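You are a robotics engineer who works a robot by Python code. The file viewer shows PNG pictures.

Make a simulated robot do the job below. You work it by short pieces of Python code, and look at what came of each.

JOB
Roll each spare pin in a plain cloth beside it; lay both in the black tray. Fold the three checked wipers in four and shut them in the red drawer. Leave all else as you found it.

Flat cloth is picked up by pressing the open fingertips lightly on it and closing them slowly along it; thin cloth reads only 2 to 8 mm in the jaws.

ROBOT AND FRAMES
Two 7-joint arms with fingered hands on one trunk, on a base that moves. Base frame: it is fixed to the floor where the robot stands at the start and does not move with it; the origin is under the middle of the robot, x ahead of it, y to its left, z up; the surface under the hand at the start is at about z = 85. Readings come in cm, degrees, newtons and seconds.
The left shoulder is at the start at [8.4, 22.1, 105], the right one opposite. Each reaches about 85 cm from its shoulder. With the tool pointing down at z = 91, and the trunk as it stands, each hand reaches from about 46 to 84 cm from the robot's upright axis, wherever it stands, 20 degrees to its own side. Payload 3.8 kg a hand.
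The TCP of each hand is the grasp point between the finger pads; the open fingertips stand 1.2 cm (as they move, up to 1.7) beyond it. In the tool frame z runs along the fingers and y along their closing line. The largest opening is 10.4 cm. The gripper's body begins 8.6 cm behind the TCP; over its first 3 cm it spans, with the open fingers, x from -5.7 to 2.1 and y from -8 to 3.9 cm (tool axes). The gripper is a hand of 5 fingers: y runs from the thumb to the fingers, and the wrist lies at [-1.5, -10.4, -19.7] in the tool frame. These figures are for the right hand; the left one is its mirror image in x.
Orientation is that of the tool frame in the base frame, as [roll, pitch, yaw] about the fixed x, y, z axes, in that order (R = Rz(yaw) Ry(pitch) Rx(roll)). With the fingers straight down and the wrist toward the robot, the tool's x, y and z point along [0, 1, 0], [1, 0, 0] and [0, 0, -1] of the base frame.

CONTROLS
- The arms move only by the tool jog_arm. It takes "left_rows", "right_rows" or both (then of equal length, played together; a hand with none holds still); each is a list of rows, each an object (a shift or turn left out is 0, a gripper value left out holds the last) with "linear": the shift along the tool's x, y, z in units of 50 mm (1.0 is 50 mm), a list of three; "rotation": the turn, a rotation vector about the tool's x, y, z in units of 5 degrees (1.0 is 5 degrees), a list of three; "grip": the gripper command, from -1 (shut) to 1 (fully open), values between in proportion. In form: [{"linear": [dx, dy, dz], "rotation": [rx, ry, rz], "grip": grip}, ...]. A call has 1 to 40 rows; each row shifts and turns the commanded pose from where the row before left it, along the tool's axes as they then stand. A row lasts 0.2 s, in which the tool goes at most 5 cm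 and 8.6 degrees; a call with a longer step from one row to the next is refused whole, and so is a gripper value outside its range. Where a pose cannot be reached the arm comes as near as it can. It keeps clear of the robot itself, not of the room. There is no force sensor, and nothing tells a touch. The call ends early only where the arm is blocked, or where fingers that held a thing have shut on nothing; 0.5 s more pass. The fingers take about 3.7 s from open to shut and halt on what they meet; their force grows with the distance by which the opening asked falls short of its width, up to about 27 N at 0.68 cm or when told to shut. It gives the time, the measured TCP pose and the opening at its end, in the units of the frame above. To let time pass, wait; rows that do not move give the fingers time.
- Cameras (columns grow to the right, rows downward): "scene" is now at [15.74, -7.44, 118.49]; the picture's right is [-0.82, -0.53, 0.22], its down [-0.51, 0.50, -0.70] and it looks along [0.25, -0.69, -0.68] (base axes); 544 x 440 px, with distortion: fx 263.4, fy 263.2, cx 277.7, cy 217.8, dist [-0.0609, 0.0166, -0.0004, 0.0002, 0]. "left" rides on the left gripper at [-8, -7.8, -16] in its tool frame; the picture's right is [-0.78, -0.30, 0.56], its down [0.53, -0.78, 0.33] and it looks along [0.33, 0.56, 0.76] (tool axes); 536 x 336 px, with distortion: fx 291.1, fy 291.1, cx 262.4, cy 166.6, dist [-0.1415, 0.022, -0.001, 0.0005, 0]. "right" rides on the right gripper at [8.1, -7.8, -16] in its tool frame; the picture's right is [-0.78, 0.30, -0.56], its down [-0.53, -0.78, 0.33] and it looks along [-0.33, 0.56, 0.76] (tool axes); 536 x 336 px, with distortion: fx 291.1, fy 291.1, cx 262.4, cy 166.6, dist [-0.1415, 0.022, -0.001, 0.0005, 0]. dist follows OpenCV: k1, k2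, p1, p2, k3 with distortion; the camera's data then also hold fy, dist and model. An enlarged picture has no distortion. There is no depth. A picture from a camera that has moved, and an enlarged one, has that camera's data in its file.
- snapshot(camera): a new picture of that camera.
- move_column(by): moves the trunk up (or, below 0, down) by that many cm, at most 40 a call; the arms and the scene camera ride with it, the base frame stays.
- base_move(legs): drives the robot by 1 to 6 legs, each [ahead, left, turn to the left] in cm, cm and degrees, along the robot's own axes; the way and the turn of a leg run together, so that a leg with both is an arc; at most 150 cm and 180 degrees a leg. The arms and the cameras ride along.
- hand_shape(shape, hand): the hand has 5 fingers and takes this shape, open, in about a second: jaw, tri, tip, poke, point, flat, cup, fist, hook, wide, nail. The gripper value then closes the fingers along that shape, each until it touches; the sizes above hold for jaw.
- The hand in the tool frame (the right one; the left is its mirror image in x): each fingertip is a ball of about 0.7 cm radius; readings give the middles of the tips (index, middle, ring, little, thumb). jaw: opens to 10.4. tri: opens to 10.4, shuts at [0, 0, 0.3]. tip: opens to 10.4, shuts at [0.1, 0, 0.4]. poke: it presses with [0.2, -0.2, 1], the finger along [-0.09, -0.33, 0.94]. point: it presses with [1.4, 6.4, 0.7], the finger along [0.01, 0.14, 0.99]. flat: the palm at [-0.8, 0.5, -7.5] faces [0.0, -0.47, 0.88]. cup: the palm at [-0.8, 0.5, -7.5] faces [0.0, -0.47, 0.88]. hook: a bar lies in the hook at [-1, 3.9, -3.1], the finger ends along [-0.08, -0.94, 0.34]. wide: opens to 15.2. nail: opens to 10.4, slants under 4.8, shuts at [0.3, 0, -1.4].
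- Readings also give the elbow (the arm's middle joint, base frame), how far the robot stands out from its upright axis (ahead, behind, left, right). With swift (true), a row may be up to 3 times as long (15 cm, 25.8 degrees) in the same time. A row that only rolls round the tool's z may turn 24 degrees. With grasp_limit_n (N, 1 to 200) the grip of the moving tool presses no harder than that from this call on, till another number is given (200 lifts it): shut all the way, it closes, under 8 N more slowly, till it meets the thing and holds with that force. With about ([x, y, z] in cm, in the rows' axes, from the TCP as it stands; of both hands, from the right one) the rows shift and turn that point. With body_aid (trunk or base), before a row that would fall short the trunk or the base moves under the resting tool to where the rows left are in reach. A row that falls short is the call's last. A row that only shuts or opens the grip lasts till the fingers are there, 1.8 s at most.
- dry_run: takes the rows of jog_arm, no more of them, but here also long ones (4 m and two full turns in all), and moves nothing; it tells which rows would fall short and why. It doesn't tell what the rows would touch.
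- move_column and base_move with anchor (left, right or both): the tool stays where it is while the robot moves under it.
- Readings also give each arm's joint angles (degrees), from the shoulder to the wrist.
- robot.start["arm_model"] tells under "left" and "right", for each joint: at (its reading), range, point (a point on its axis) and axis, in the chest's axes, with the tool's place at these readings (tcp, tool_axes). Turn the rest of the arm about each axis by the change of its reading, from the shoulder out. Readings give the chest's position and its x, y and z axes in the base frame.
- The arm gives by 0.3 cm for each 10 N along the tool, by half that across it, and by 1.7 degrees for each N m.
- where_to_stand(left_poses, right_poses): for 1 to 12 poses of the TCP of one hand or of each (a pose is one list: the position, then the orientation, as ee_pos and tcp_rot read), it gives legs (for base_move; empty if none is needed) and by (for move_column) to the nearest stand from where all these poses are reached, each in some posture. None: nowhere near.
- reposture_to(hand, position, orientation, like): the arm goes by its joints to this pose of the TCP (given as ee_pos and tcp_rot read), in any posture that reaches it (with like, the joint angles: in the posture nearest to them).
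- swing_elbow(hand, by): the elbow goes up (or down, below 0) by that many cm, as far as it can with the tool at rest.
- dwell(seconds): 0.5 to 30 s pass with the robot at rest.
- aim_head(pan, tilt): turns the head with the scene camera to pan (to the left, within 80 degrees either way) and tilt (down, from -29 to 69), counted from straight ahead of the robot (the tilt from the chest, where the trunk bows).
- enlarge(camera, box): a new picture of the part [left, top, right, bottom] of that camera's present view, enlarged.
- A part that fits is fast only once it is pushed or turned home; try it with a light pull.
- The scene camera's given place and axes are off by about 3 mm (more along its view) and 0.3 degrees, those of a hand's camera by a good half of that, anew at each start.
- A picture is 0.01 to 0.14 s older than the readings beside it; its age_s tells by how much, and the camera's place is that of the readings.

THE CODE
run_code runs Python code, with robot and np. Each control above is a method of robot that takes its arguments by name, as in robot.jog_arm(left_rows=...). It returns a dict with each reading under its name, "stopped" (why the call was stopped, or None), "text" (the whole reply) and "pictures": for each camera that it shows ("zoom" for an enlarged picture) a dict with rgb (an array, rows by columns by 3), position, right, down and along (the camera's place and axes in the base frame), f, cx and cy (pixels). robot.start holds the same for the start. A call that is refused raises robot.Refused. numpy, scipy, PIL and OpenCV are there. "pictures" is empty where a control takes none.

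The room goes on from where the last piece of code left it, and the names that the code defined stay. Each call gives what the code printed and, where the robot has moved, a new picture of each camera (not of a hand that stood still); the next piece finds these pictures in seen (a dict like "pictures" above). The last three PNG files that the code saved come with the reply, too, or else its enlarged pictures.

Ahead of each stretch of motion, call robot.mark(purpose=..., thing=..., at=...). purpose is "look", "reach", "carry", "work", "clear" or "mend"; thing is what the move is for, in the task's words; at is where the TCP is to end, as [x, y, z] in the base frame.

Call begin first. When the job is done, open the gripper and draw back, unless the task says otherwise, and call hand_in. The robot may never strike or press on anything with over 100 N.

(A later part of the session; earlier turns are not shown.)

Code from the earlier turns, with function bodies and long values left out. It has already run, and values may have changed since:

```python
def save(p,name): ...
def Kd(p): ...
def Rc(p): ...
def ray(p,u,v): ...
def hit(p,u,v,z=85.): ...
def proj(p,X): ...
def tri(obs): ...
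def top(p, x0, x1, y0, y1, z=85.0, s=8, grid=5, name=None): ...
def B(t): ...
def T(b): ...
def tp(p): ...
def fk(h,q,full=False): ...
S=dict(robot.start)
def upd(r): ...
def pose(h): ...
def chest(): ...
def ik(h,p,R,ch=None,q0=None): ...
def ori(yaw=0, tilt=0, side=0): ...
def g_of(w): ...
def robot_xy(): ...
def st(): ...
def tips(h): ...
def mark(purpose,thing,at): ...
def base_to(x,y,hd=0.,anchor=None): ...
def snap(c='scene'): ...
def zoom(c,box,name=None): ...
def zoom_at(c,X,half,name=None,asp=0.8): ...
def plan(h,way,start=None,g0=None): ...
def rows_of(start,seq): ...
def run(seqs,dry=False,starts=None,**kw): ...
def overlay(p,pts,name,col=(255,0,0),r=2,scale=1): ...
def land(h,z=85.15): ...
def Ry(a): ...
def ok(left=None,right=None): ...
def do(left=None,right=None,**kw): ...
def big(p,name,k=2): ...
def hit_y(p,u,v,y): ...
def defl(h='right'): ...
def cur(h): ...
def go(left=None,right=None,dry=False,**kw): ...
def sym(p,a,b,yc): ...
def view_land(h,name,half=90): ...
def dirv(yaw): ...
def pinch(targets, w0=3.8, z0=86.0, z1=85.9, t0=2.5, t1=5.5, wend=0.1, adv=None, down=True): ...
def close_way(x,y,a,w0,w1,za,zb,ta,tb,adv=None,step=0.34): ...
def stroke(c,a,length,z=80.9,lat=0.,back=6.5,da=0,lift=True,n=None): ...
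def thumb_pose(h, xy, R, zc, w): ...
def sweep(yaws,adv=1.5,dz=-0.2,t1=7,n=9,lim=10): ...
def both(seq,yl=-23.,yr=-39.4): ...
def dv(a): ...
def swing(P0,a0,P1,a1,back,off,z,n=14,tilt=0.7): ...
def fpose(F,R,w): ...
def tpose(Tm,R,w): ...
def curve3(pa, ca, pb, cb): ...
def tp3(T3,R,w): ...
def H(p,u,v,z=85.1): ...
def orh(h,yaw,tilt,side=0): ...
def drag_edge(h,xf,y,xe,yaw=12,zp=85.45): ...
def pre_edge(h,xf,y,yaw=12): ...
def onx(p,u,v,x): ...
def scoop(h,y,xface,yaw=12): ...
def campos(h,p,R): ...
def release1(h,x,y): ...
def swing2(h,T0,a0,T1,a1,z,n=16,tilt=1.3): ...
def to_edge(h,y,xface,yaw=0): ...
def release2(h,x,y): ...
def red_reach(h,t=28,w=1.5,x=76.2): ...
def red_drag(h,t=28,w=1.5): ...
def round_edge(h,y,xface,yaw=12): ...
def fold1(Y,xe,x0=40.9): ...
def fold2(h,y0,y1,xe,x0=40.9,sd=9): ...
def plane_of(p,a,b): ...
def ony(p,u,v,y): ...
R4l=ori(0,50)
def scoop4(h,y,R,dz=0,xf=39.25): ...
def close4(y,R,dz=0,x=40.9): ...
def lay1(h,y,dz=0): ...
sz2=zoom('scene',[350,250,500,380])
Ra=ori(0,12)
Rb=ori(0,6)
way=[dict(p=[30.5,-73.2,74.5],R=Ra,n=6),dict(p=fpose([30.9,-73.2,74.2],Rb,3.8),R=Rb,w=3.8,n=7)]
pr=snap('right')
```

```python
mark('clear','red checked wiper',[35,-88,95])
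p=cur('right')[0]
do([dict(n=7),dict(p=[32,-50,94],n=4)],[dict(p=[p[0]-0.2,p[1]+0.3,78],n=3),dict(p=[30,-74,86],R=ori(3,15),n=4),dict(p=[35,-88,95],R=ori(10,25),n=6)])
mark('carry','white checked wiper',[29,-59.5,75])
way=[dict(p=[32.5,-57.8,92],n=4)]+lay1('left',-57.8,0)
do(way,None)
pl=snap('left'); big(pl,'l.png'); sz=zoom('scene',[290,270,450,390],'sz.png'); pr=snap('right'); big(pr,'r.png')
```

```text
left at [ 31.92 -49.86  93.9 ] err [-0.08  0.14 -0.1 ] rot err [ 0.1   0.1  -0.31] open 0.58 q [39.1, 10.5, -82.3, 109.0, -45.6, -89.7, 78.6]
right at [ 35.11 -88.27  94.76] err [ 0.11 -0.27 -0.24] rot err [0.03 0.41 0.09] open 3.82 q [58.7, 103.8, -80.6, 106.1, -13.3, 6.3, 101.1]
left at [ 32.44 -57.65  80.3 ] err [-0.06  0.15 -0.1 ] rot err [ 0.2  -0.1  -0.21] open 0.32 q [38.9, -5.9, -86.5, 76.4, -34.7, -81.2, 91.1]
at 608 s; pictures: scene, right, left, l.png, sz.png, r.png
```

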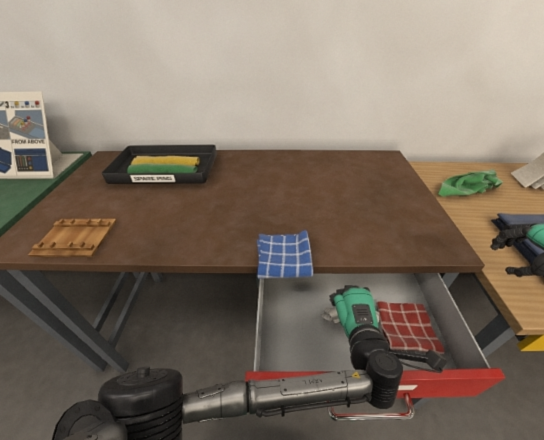

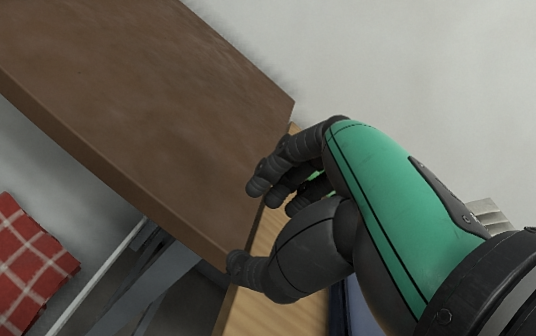

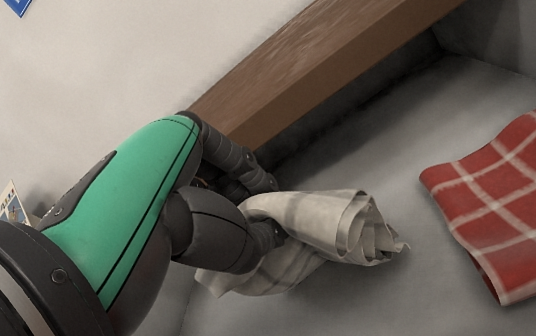

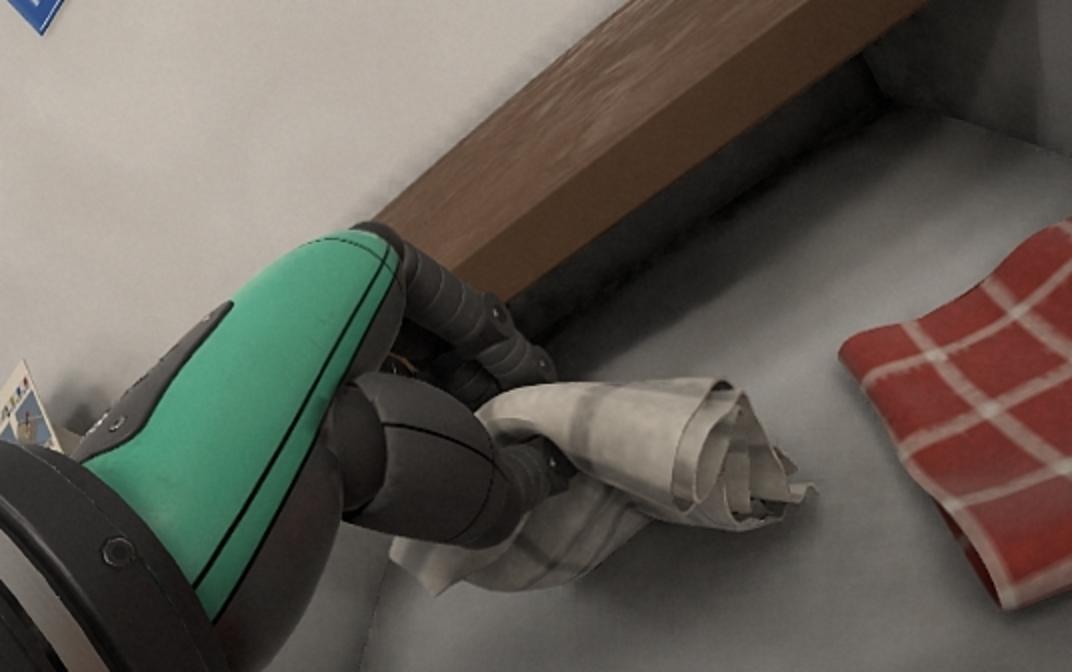

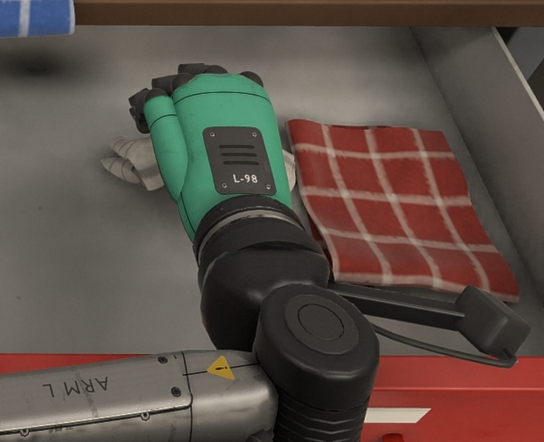

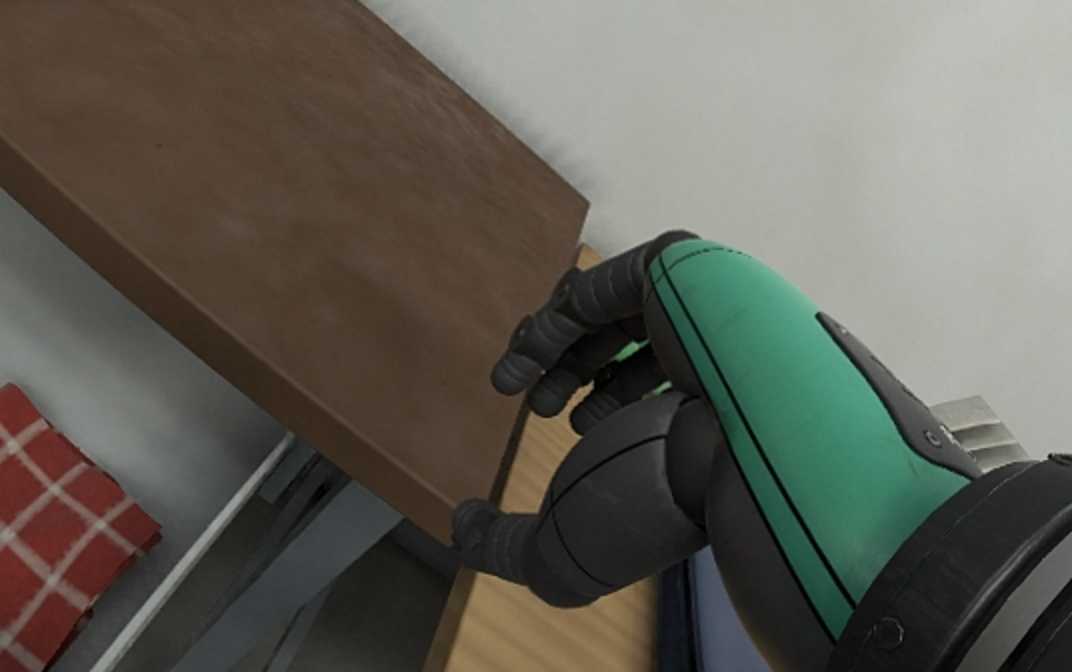

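```python
way=[dict(p=[30.2,-58.6,77.6],R=ori(-5,20),n=5),dict(p=[28.8,-59.0,75.3],R=ori(-6,12),n=5)]
do(way,None)
pl=snap('left'); big(pl,'l.png'); sz=zoom('scene',[300,285,420,375],'sz.png');
```

```text
left at [ 28.7  -58.89  75.15] err [-0.1   0.11 -0.15] rot err [-0.22 -0.18  0.19] open 0.32 q [40.8, -5.7, -86.4, 76.0, -13.3, -76.2, 84.6]
at 611 s; pictures: scene, left, l.png, sz.png
```

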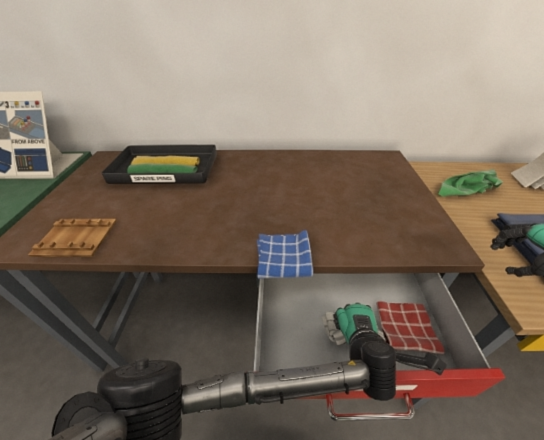

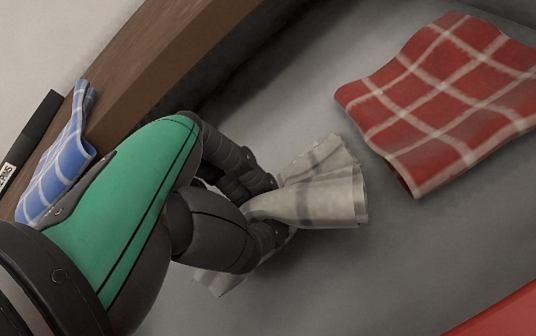

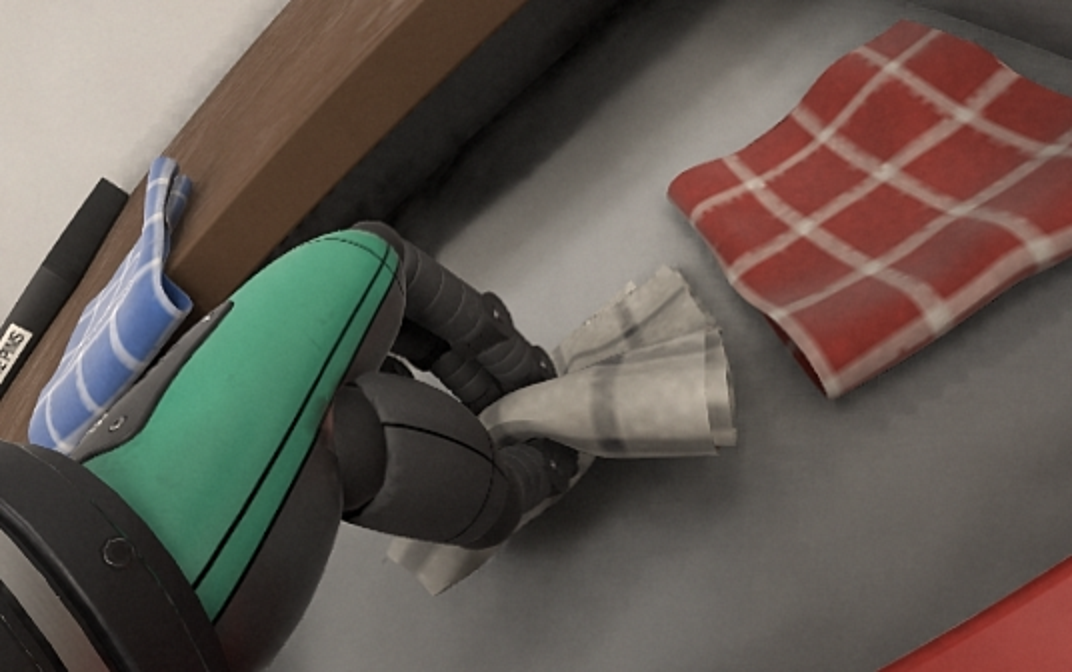

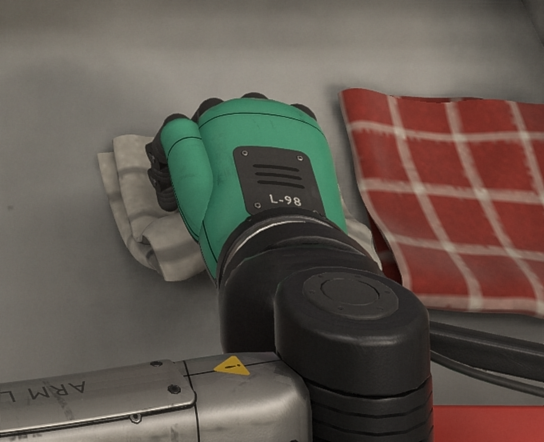

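```python
Ra=ori(-2,12); Rb=ori(0,6)
way=[dict(p=[30.3,-59.2,74.4],R=Ra,n=4),dict(p=fpose([30.8,-59.2,74.1],Rb,4.0),R=Rb,w=4.0,n=7)]
do(way,None); print(tips('left').round(1))
pl=snap('left'); big(pl,'l.png'); sz=zoom('scene',[300,285,420,375],'sz.png');
```

```text
left at [ 27.96 -59.1   74.03] err [-0.12  0.1  -0.14] rot err [-0.2  -0.3   0.09] open 3.82 q [42.2, -9.4, -86.5, 70.7, -6.5, -79.5, 87.6]
[[ 30.7 -59.7  74. ]
 [ 30.7 -57.9  73.9]
 [ 30.7 -56.3  74.2]
 [ 30.8 -54.8  75.6]
 [ 25.2 -59.2  73.4]]
at 614 s; pictures: scene, left, l.png, sz.png
```

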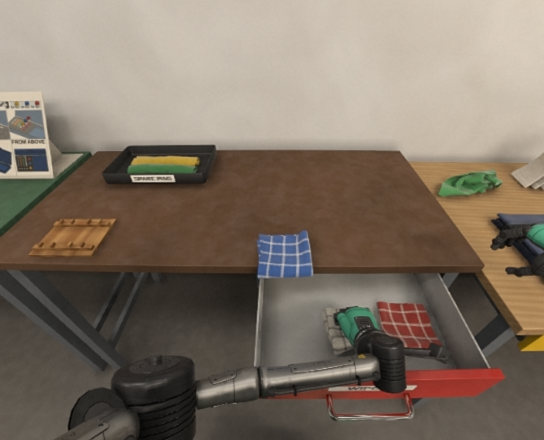

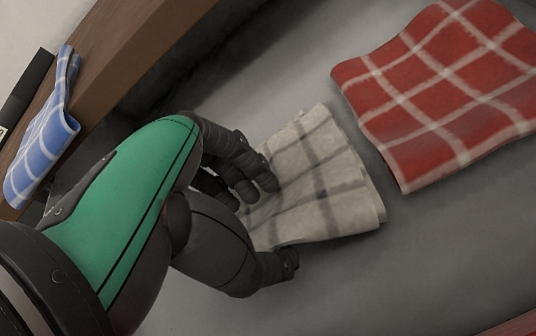

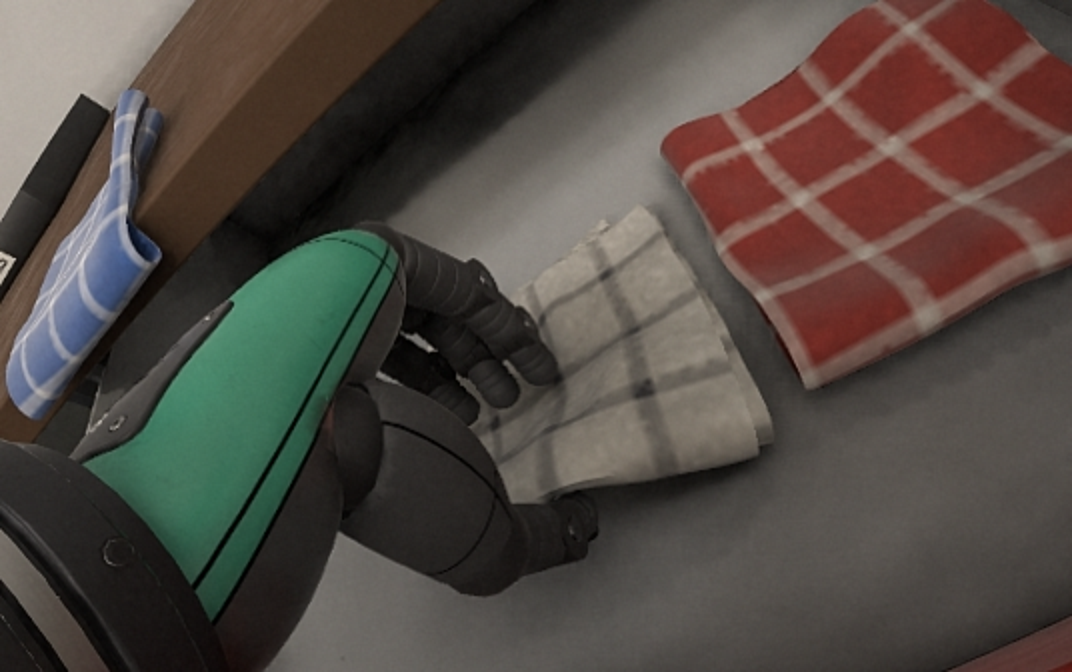

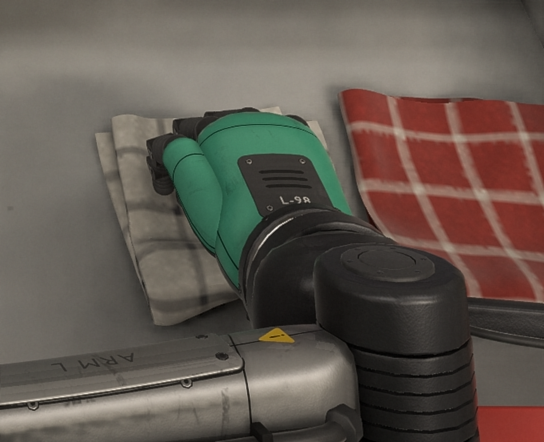

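```python
mark('clear','white checked wiper',[29,-57,84])
way=[dict(p=[28.0,-59.2,74.5],R=ori(0,4),w=7.6,n=7),dict(n=1),dict(p=[28.0,-59.0,78],n=3),dict(p=[28.5,-55,85],R=ori(0,22),w=6.6,n=4)]
do(way,None)
pl=snap('left'); big(pl,'l.png'); sz=zoom('scene',[290,270,450,390],'sz.png');
```

```text
left at [ 28.41 -54.9   84.88] err [-0.09  0.1  -0.12] rot err [-0.2   0.   -0.11] open 6.7 q [50.7, 1.3, -92.1, 96.7, -13.2, -95.3, 90.8]
at 618 s; pictures: scene, left, l.png, sz.png
```

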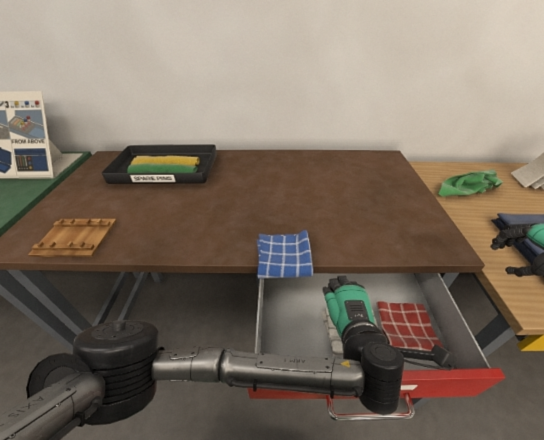

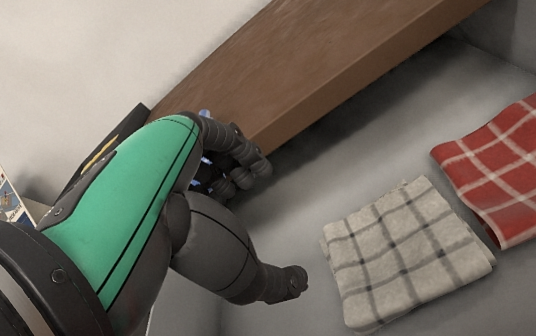

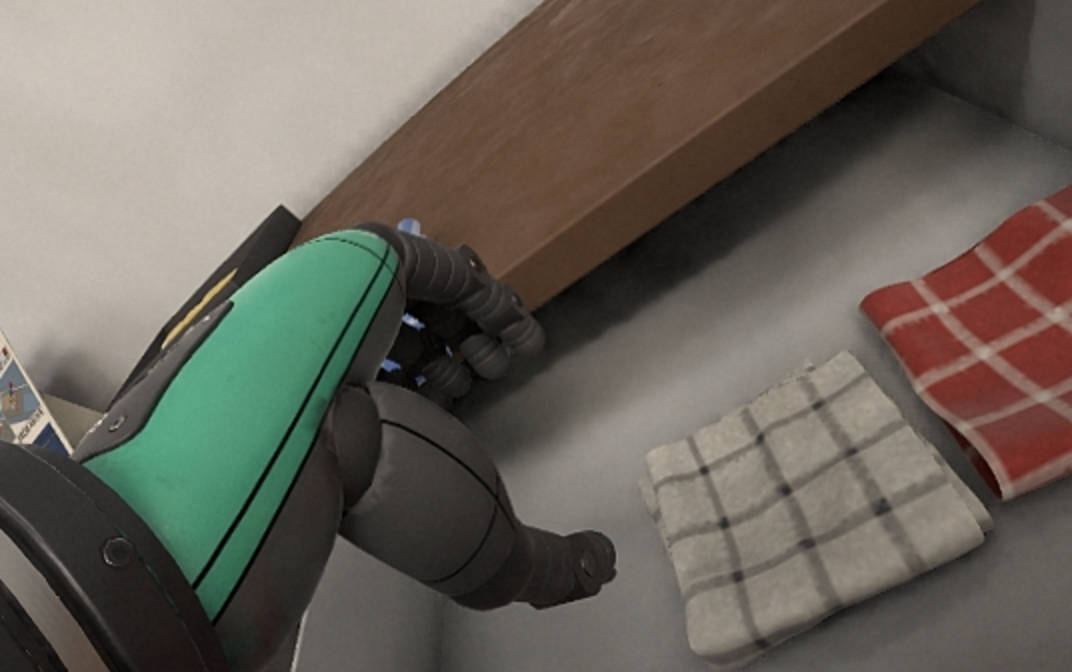

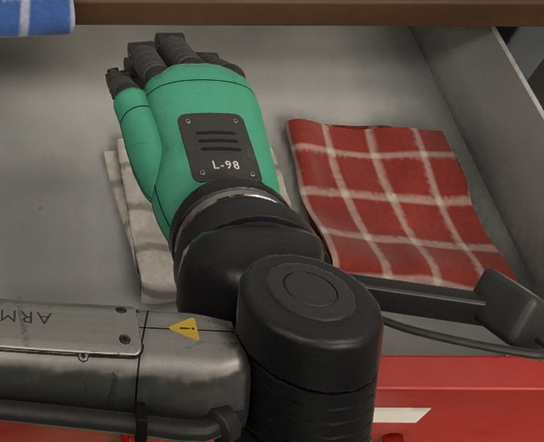

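```python
yb=-42.4
way=[dict(p=[33,-45,88],R=ori(0,46),w=5.8,n=5),dict(p=tpose([34.5,yb,82.8],R4l,5.8),R=R4l,n=3),dict(p=tpose([36.3,yb,81.5],R4l,6.2),w=6.2,n=2)]+scoop4('left',yb,R4l,0.15,39.3)
way[-1]=dict(p=tpose([40.0,yb,86.4],R4l,2.8),w=2.8,n=3)
mark('reach','blue checked wiper',way[-1]['p'])
do(way,None); print(tips('left').round(1))
zoom_at('left',pose('left')[0],120,'lz.png'); zoom_at('scene',[42,-42,86],45,'sz.png');
```

```text
left at [ 41.08 -42.3   88.12] err [-0.09  0.1  -0.11] rot err [-0.1   0.   -0.11] open 2.99 q [60.2, 21.3, -100.9, 97.5, -35.3, -84.0, 106.5]
[[ 42.6 -42.9  89.4]
 [ 42.8 -41.2  89.6]
 [ 42.2 -39.5  89.6]
 [ 41.5 -38.2  90.5]
 [ 40.  -42.2  86.5]]
at 623 s; pictures: scene, left, lz.png, sz.png
```

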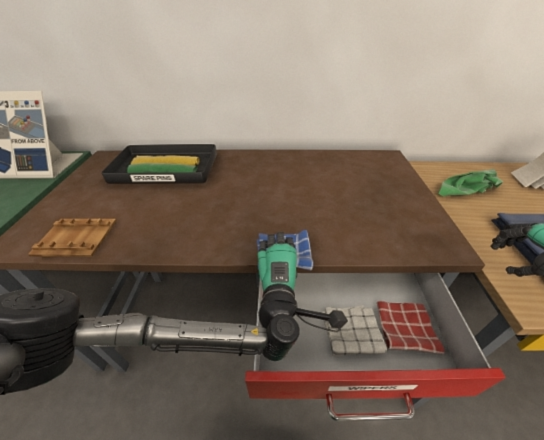

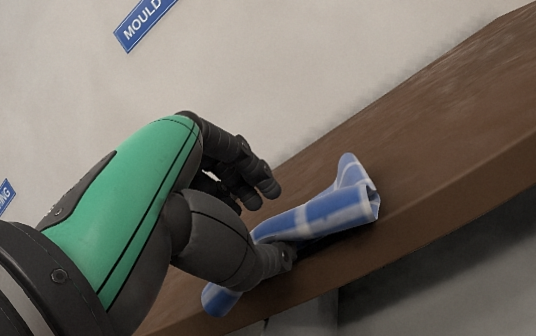

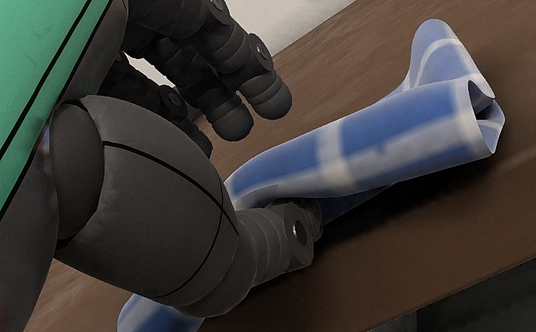

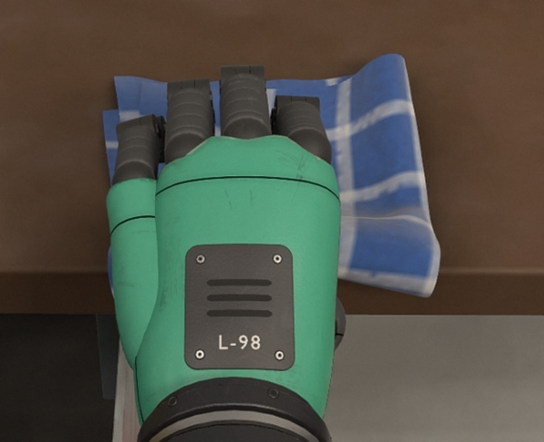

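```python
do([dict(p=tpose([40.8,yb,86.5],R4l,1.9),w=1.9,n=2),dict(p=tpose([40.9,yb,86.6],R4l,0),w=0,n=5),dict(n=2)],None,grasp_limit_n=10)
print(S['left_fingertips'])
assert S['left_opening']<1.1
mark('carry','blue checked wiper',[29,-45,75])
way=[dict(p=[40,yb,91],R=ori(0,48),n=3),dict(p=[35,-43.4,94.5],R=ori(0,46),n=4),dict(p=[32.5,-44.2,92],R=ori(0,45),n=4)]+lay1('left',-44.3,0.1)
do(way,None)
pl=snap('left'); big(pl,'l.png'); sz=zoom('scene',[235,270,395,390],'sz.png');
```

```text
left at [ 41.09 -42.31  87.22] err [-0.08  0.09 -0.13] rot err [-0.1   0.   -0.11] open 0.0 q [59.3, 20.8, -101.1, 96.1, -36.2, -83.5, 107.3]
[[-0.65, 0.5, 0.45], [1.12, 0.44, 0.48], [2.81, 0.05, -0.04], [4.25, 0.19, -1.14], [-0.01, -0.99, 0.49]]
left at [ 32.4  -44.16  80.39] err [-0.1   0.14 -0.11] rot err [-0.2  -0.1  -0.11] open 0.0 q [53.2, 19.6, -100.9, 102.3, -23.1, -86.5, 102.5]
at 631 s; pictures: scene, left, l.png, sz.png
```

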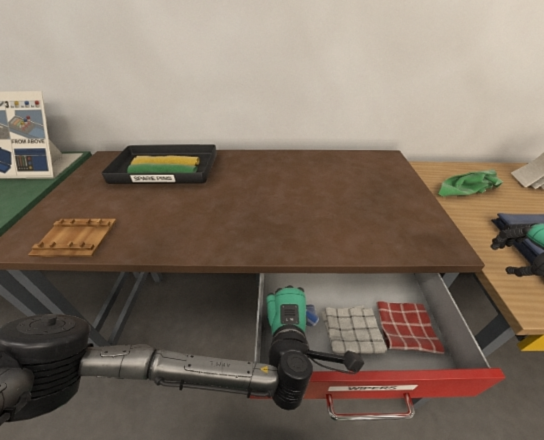

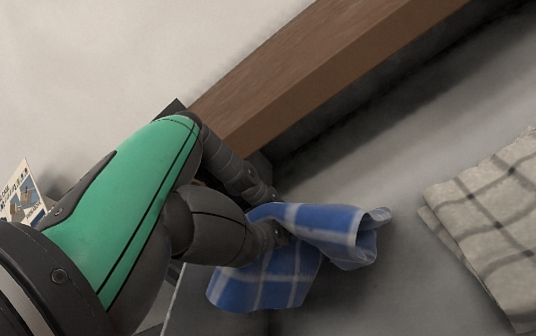

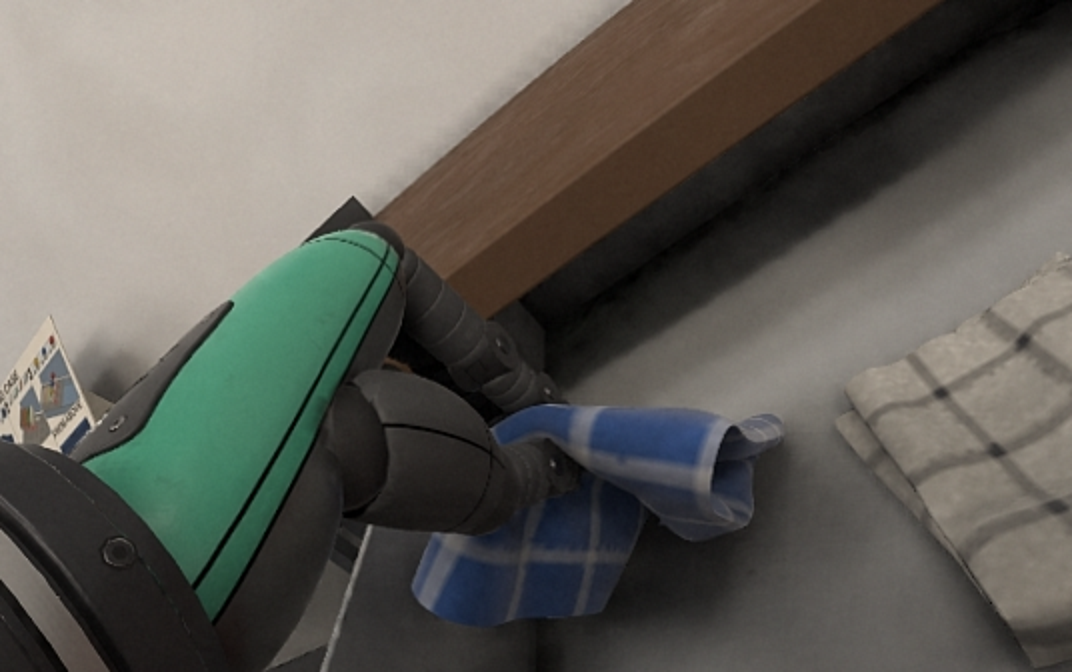

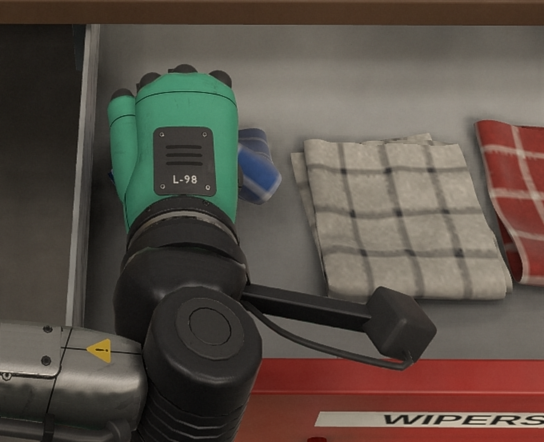

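```python
for u,v in[(603,611),(645,512),(700,540),(750,520),(780,440),(500,625),(420,600)]: print((u,v),H(pl,u,v,72.1),H(pl,u,v,73.5))
lz=zoom('left',[190,190,410,330],'lz.png')
```

```text
(603, 611) [ 31.8 -41.   72.1] [ 30.6 -41.8  73.5]
(645, 512) [ 35.7 -43.6  72.1] [ 34.3 -44.3  73.5]
(700, 540) [ 32.9 -45.7  72.1] [ 31.7 -46.2  73.5]
(750, 520) [ 32.7 -47.9  72.1] [ 31.6 -48.2  73.5]
(780, 440) [ 35.7 -50.2  72.1] [ 34.3 -50.3  73.5]
(500, 625) [ 33.3 -35.4  72.1] [ 32.  -36.7  73.5]
(420, 600) [ 37.1 -29.2  72.1] [ 35.6 -31.   73.5]
at 631 s; pictures: lz.png
```

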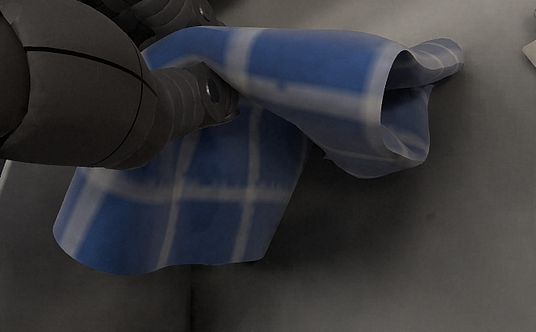

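```python
way=[dict(p=[30.2,-45.9,77.6],R=ori(-8,20),n=5),dict(p=[28.8,-46.6,75.4],R=ori(-10,12),n=5)]
do(way,None)
pl=snap('left'); big(pl,'l.png'); sz=zoom('scene',[245,285,365,375],'sz.png');
```

```text
left at [ 28.74 -46.41  75.22] err [-0.06  0.19 -0.18] rot err [-0.2   0.03  0.09] open 0.0 q [53.7, 20.1, -99.2, 101.2, -4.1, -73.5, 92.7]
at 634 s; pictures: scene, left, l.png, sz.png
```

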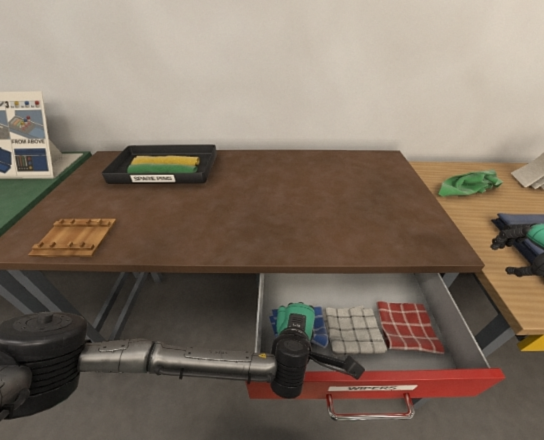

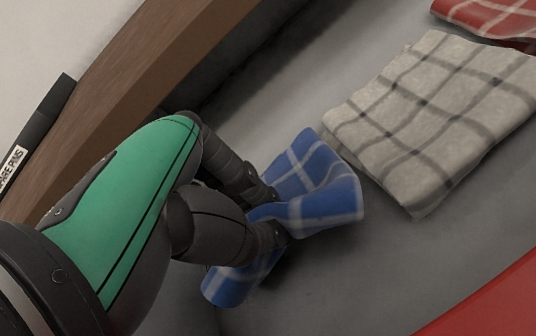

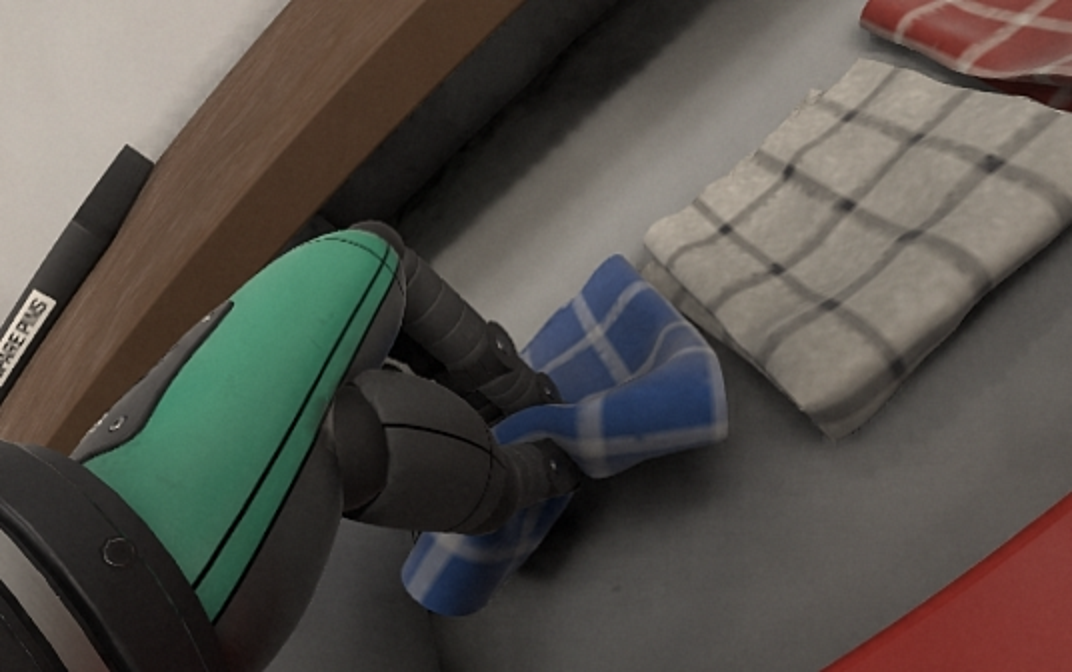

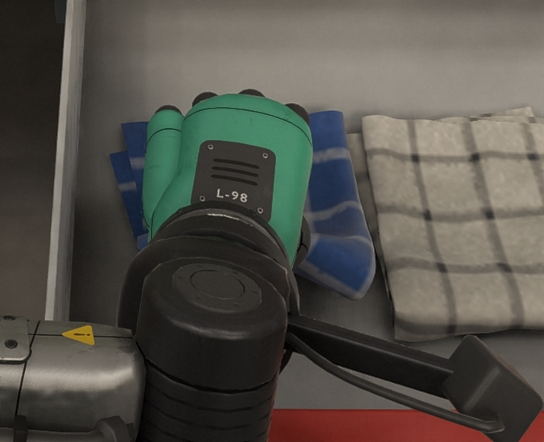

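```python
Ra=ori(-3,12); Rb=ori(0,6)
mark('clear','blue checked wiper',[28.5,-44,86])
way=[dict(p=[30.4,-45.3,74.5],R=Ra,n=4),dict(p=fpose([30.9,-45.3,74.2],Rb,4.0),R=Rb,w=4.0,n=7),dict(p=[28.1,-45.3,74.6],R=ori(0,4),w=7.0,n=6),dict(n=1)]
do(way,None)
pl=snap('left'); big(pl,'l.png')
do([dict(p=[28.1,-45.3,78],n=3),dict(p=[28.5,-44,86.5],R=ori(0,24),w=5,n=4)],None)
pl=snap('left'); big(pl,'l2.png'); sz=zoom('scene',[240,270,470,400],'sz.png');
```

```text
left at [ 28.03 -45.16  74.45] err [-0.07  0.14 -0.15] rot err [-0.   -0.1  -0.11] open 6.84 q [51.8, 18.1, -94.5, 99.1, 4.5, -80.3, 93.2]
left at [ 28.42 -43.84  86.39] err [-0.08  0.16 -0.11] rot err [-0.3  -0.2  -0.11] open 4.82 q [58.4, 22.5, -98.2, 118.1, -10.8, -96.1, 96.5]
at 640 s; pictures: scene, left, l.png, l2.png, sz.png
```

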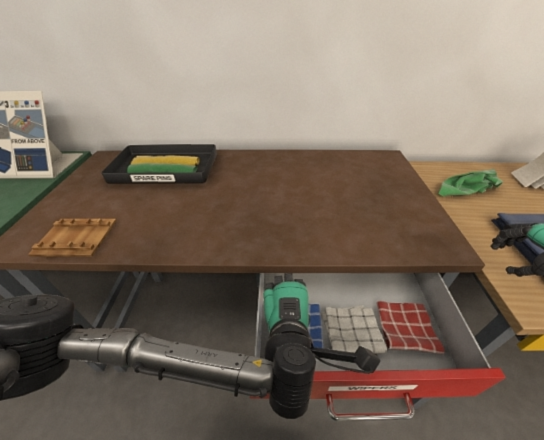

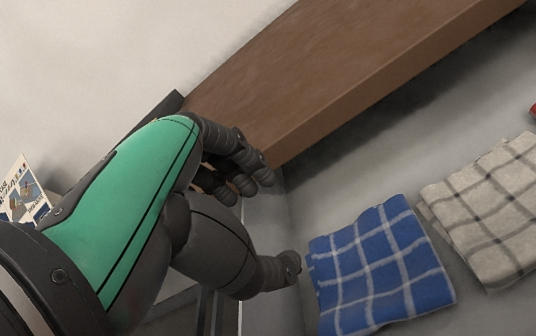

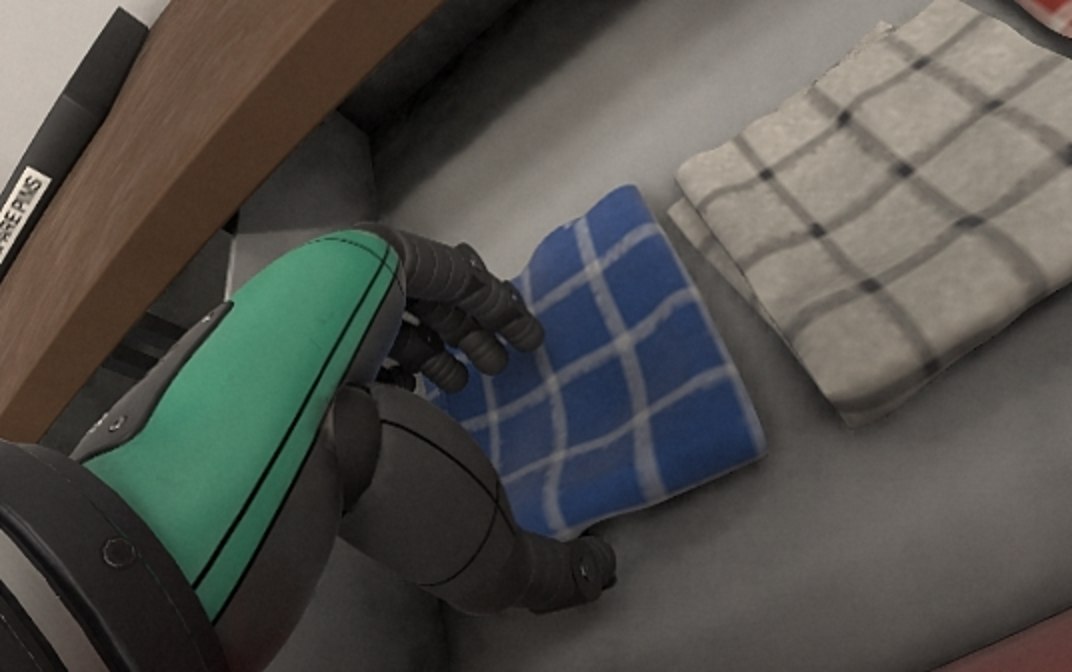

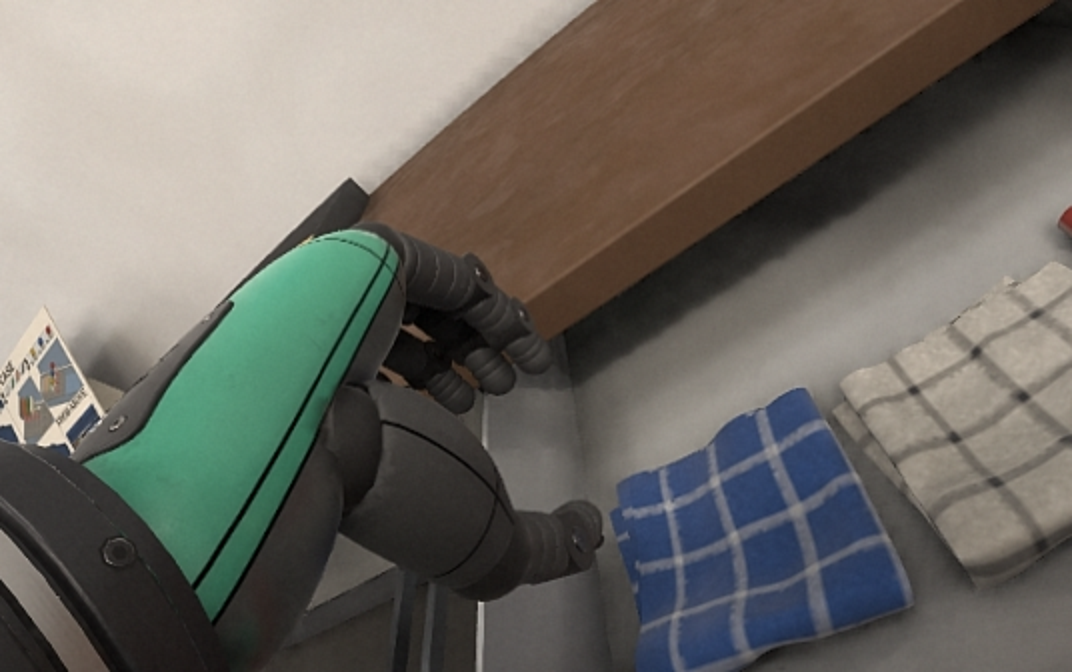

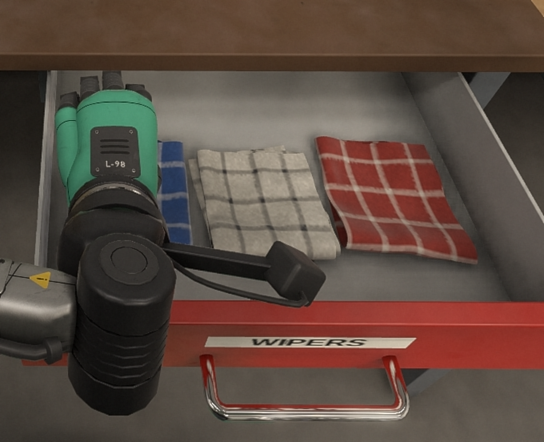

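```python
Rp=ori(4,55)
L=[dict(p=[31,-34,92],R=ori(-5,22),w=7,n=5),dict(p=[36,-14,98],R=ori(-12,15),w=10.4,n=8)]
Rr=[dict(p=[24,-82,91],R=ori(10,40),n=5),dict(p=[11,-76,87.5],R=ori(8,55),n=6),dict(p=[11.3,-72,76],R=Rp,n=5)]
print(ok(L,Rr))
mark('reach','red drawer',Rr[-1]['p'])
do(L,Rr); print(tips('right').round(1))
pr=snap('right'); big(pr,'r.png'); sz=zoom('scene',[240,270,470,400],'sz.png')
ps=snap('scene'); top(ps,18,46,-84,-34,z=72.8,s=18,grid=2,name='t.png');
```

```text
True
left at [ 35.99 -13.82  97.89] err [-0.01  0.18 -0.11] rot err [-0.16 -0.27  0.09] open 10.37 q [77.6, 86.3, -84.3, 129.1, 43.1, -40.6, 51.6]
right at [ 11.35 -72.2   75.81] err [ 0.05 -0.2  -0.19] rot err [ 0.2   0.01 -0.11] open 3.82 q [26.5, 69.3, -119.3, 101.8, 91.6, 100.1, -30.5]
[[ 13.1 -71.5  77.7]
 [ 13.3 -73.2  77.7]
 [ 13.  -74.9  78. ]
 [ 12.2 -76.3  78.8]
 [ 10.  -72.3  73.4]]
at 646 s; pictures: scene, right, left, r.png, sz.png, t.png
```

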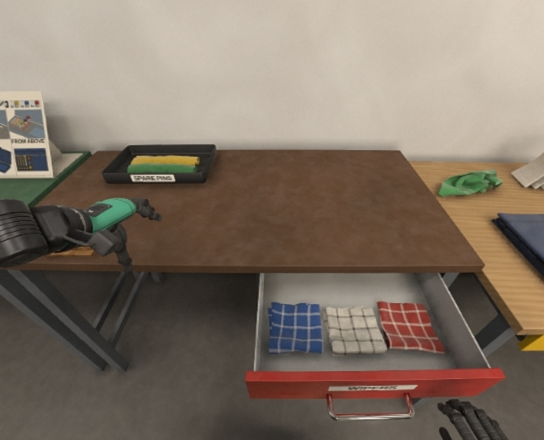

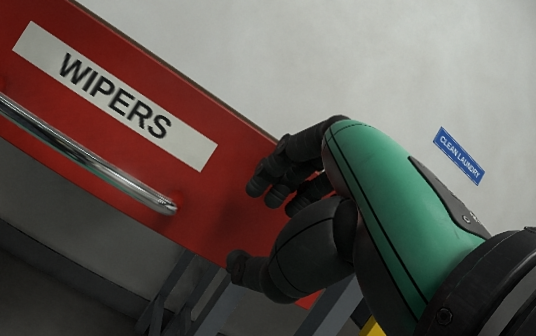

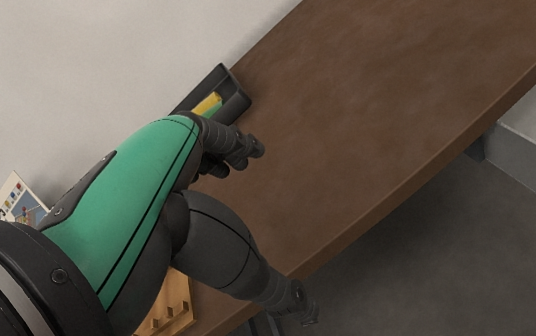

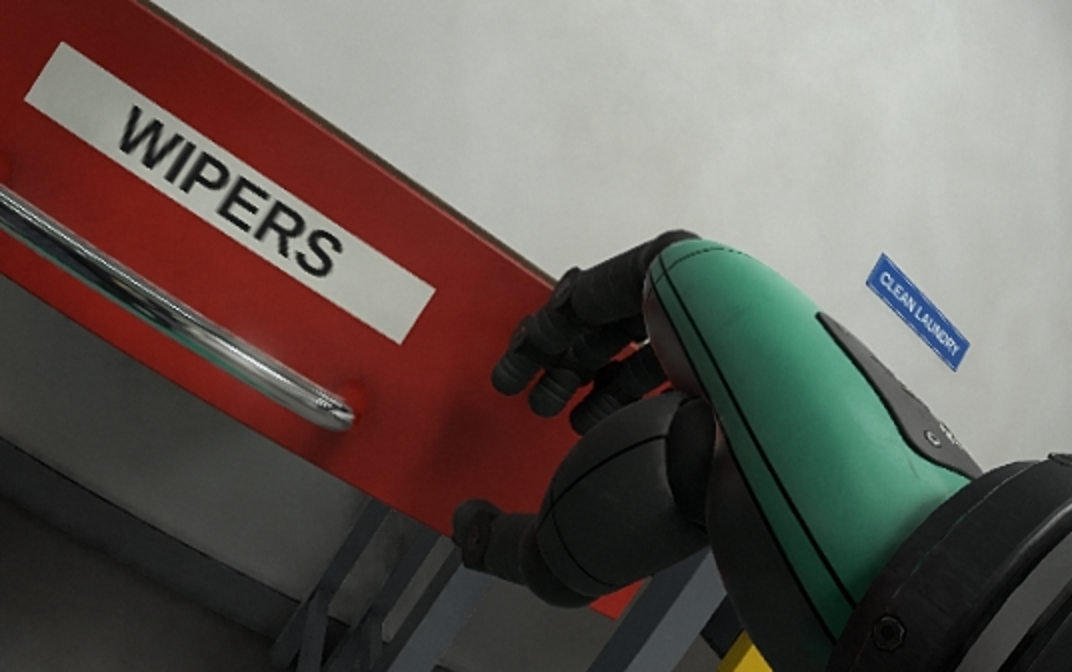

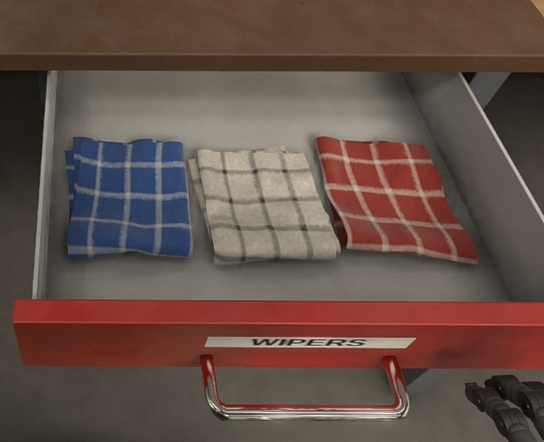

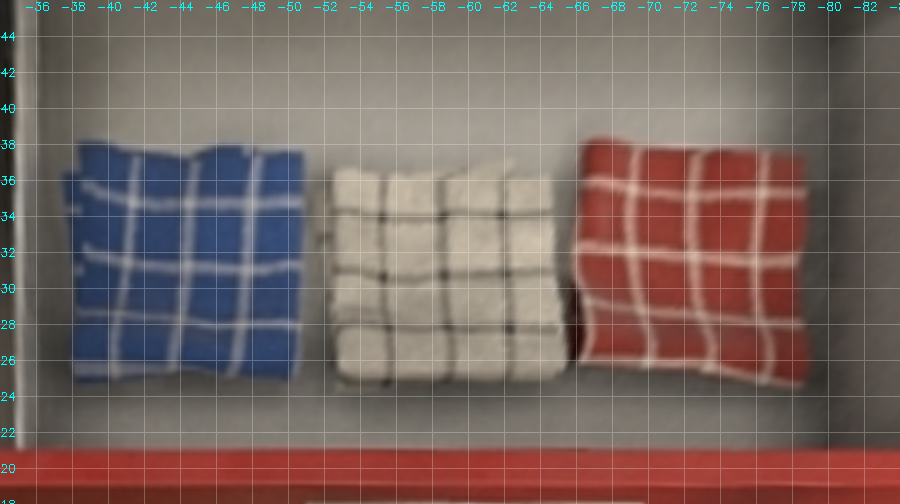

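```python
way=[dict(p=[14,-72,76],n=3),dict(p=[33,-72,76],n=11),dict(p=[37.2,-72,76],n=5)]
mark('work','red drawer',[38.8,-72,76])
do(None,way); print(tips('right').round(2), S['right_fingertips'])
pr=snap('right'); big(pr,'r.png'); sz=zoom('scene',[240,240,470,370],'sz.png')
print('label',onx(pr,436/2,291/2,39.9))
```

```text
right at [ 37.22 -72.26  75.85] err [ 0.02 -0.26 -0.15] rot err [ 0.21 -0.09 -0.11] open 3.89 q [46.0, 59.4, -106.0, 84.8, 104.6, 68.9, -24.2]
[[ 38.99 -71.58  77.75]
 [ 39.18 -73.23  77.82]
 [ 38.87 -75.    78.02]
 [ 38.09 -76.38  78.83]
 [ 35.93 -72.4   73.44]] [[0.57, 2.59, 0.4], [-1.09, 2.7, 0.42], [-2.84, 2.62, -0.05], [-4.16, 2.79, -1.23], [-0.06, -2.72, 0.31]]
label [ 39.9  -67.61  78.5 ]
at 650 s; pictures: scene, right, r.png, sz.png
```

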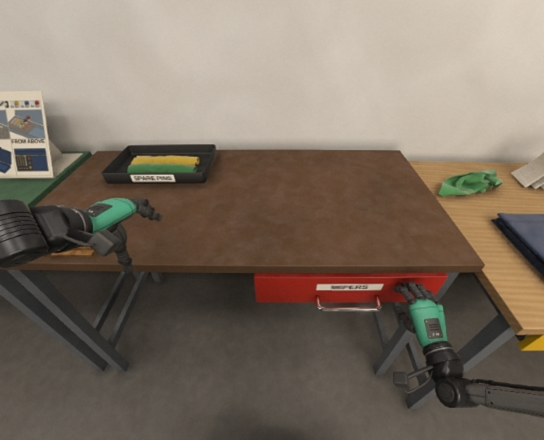

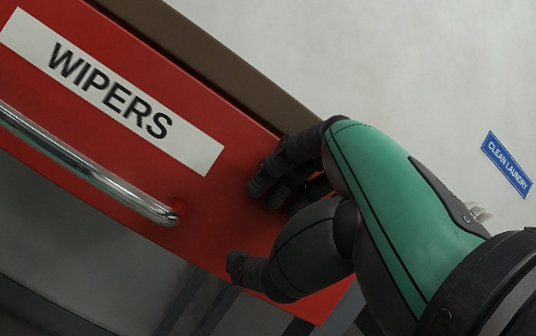

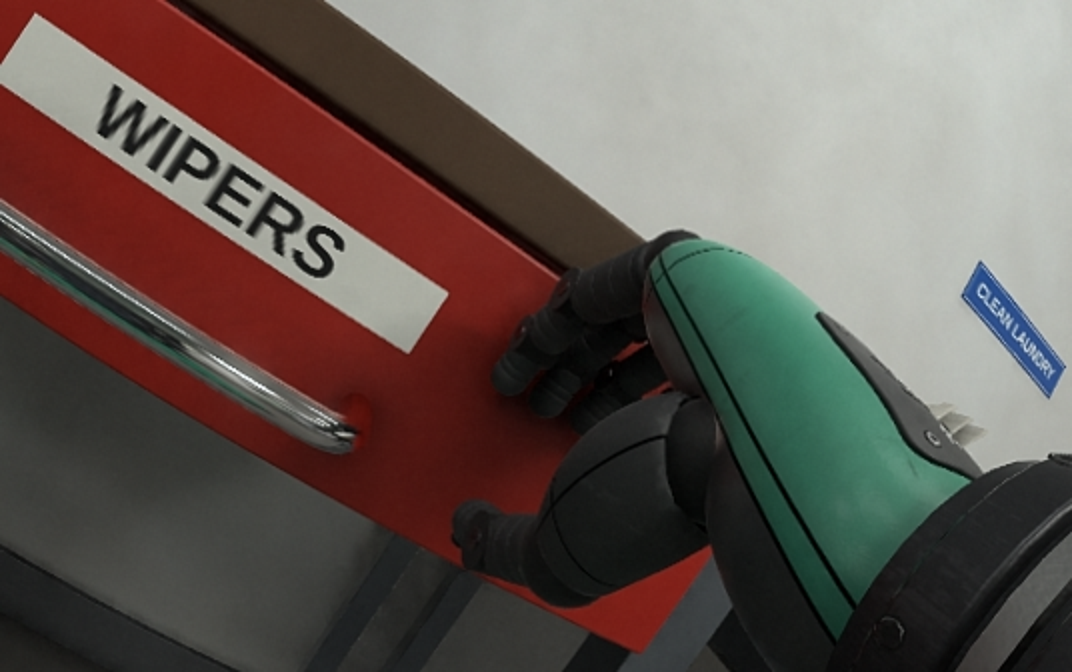

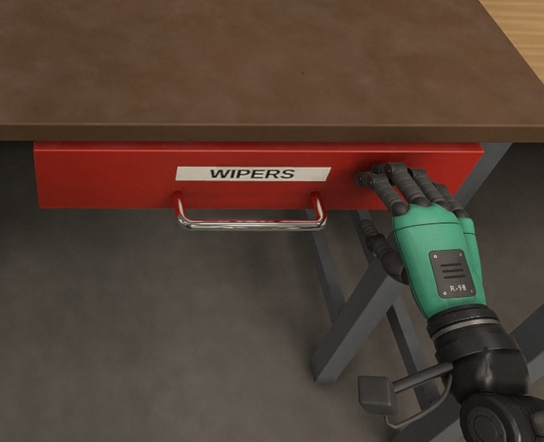

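```python
for x,n in((38.8,4),(39.3,2),(39.8,2)):
    r=do(None,[dict(p=[x,-72,76],n=n)])
    e=pose('right')[0]-cur('right')[0]; print(x,e.round(2),S['right_fingertips'][:2], tips('right')[1].round(2))
    if e[0]<-0.15 or r['stopped']: break
pr=snap('right'); big(pr,'r.png'); sz=zoom('scene',[240,240,470,370],'sz.png')
```

```text
right at [ 38.94 -72.25  75.77] err [ 0.14 -0.25 -0.23] rot err [ 0.21 -0.09 -0.11] open 3.92 q [46.8, 57.8, -105.0, 82.1, 104.8, 66.9, -23.3]
38.8 [ 0.14 -0.25 -0.23] [[0.57, 2.59, 0.4], [-1.05, 2.63, 0.46]] [ 40.89 -73.18  77.66]
right at [ 39.34 -72.26  75.75] err [ 0.04 -0.26 -0.25] rot err [ 0.21 -0.09 -0.11] open 3.92 q [46.9, 57.3, -104.8, 81.2, 104.9, 66.4, -23.0]
39.3 [ 0.04 -0.26 -0.25] [[0.57, 2.59, 0.4], [-1.05, 2.63, 0.46]] [ 41.29 -73.18  77.64]
right at [ 39.49 -72.27  75.88] err [-0.31 -0.27 -0.12] rot err [ 0.13 -0.49 -0.21] open 3.85 q [46.8, 57.0, -104.5, 80.8, 104.8, 66.5, -23.0]
39.8 [-0.31 -0.27 -0.12] [[0.55, 2.45, 0.43], [-1.11, 2.41, 0.31]] [ 41.18 -73.28  77.69]
at 653 s; pictures: scene, right, r.png, sz.png
```

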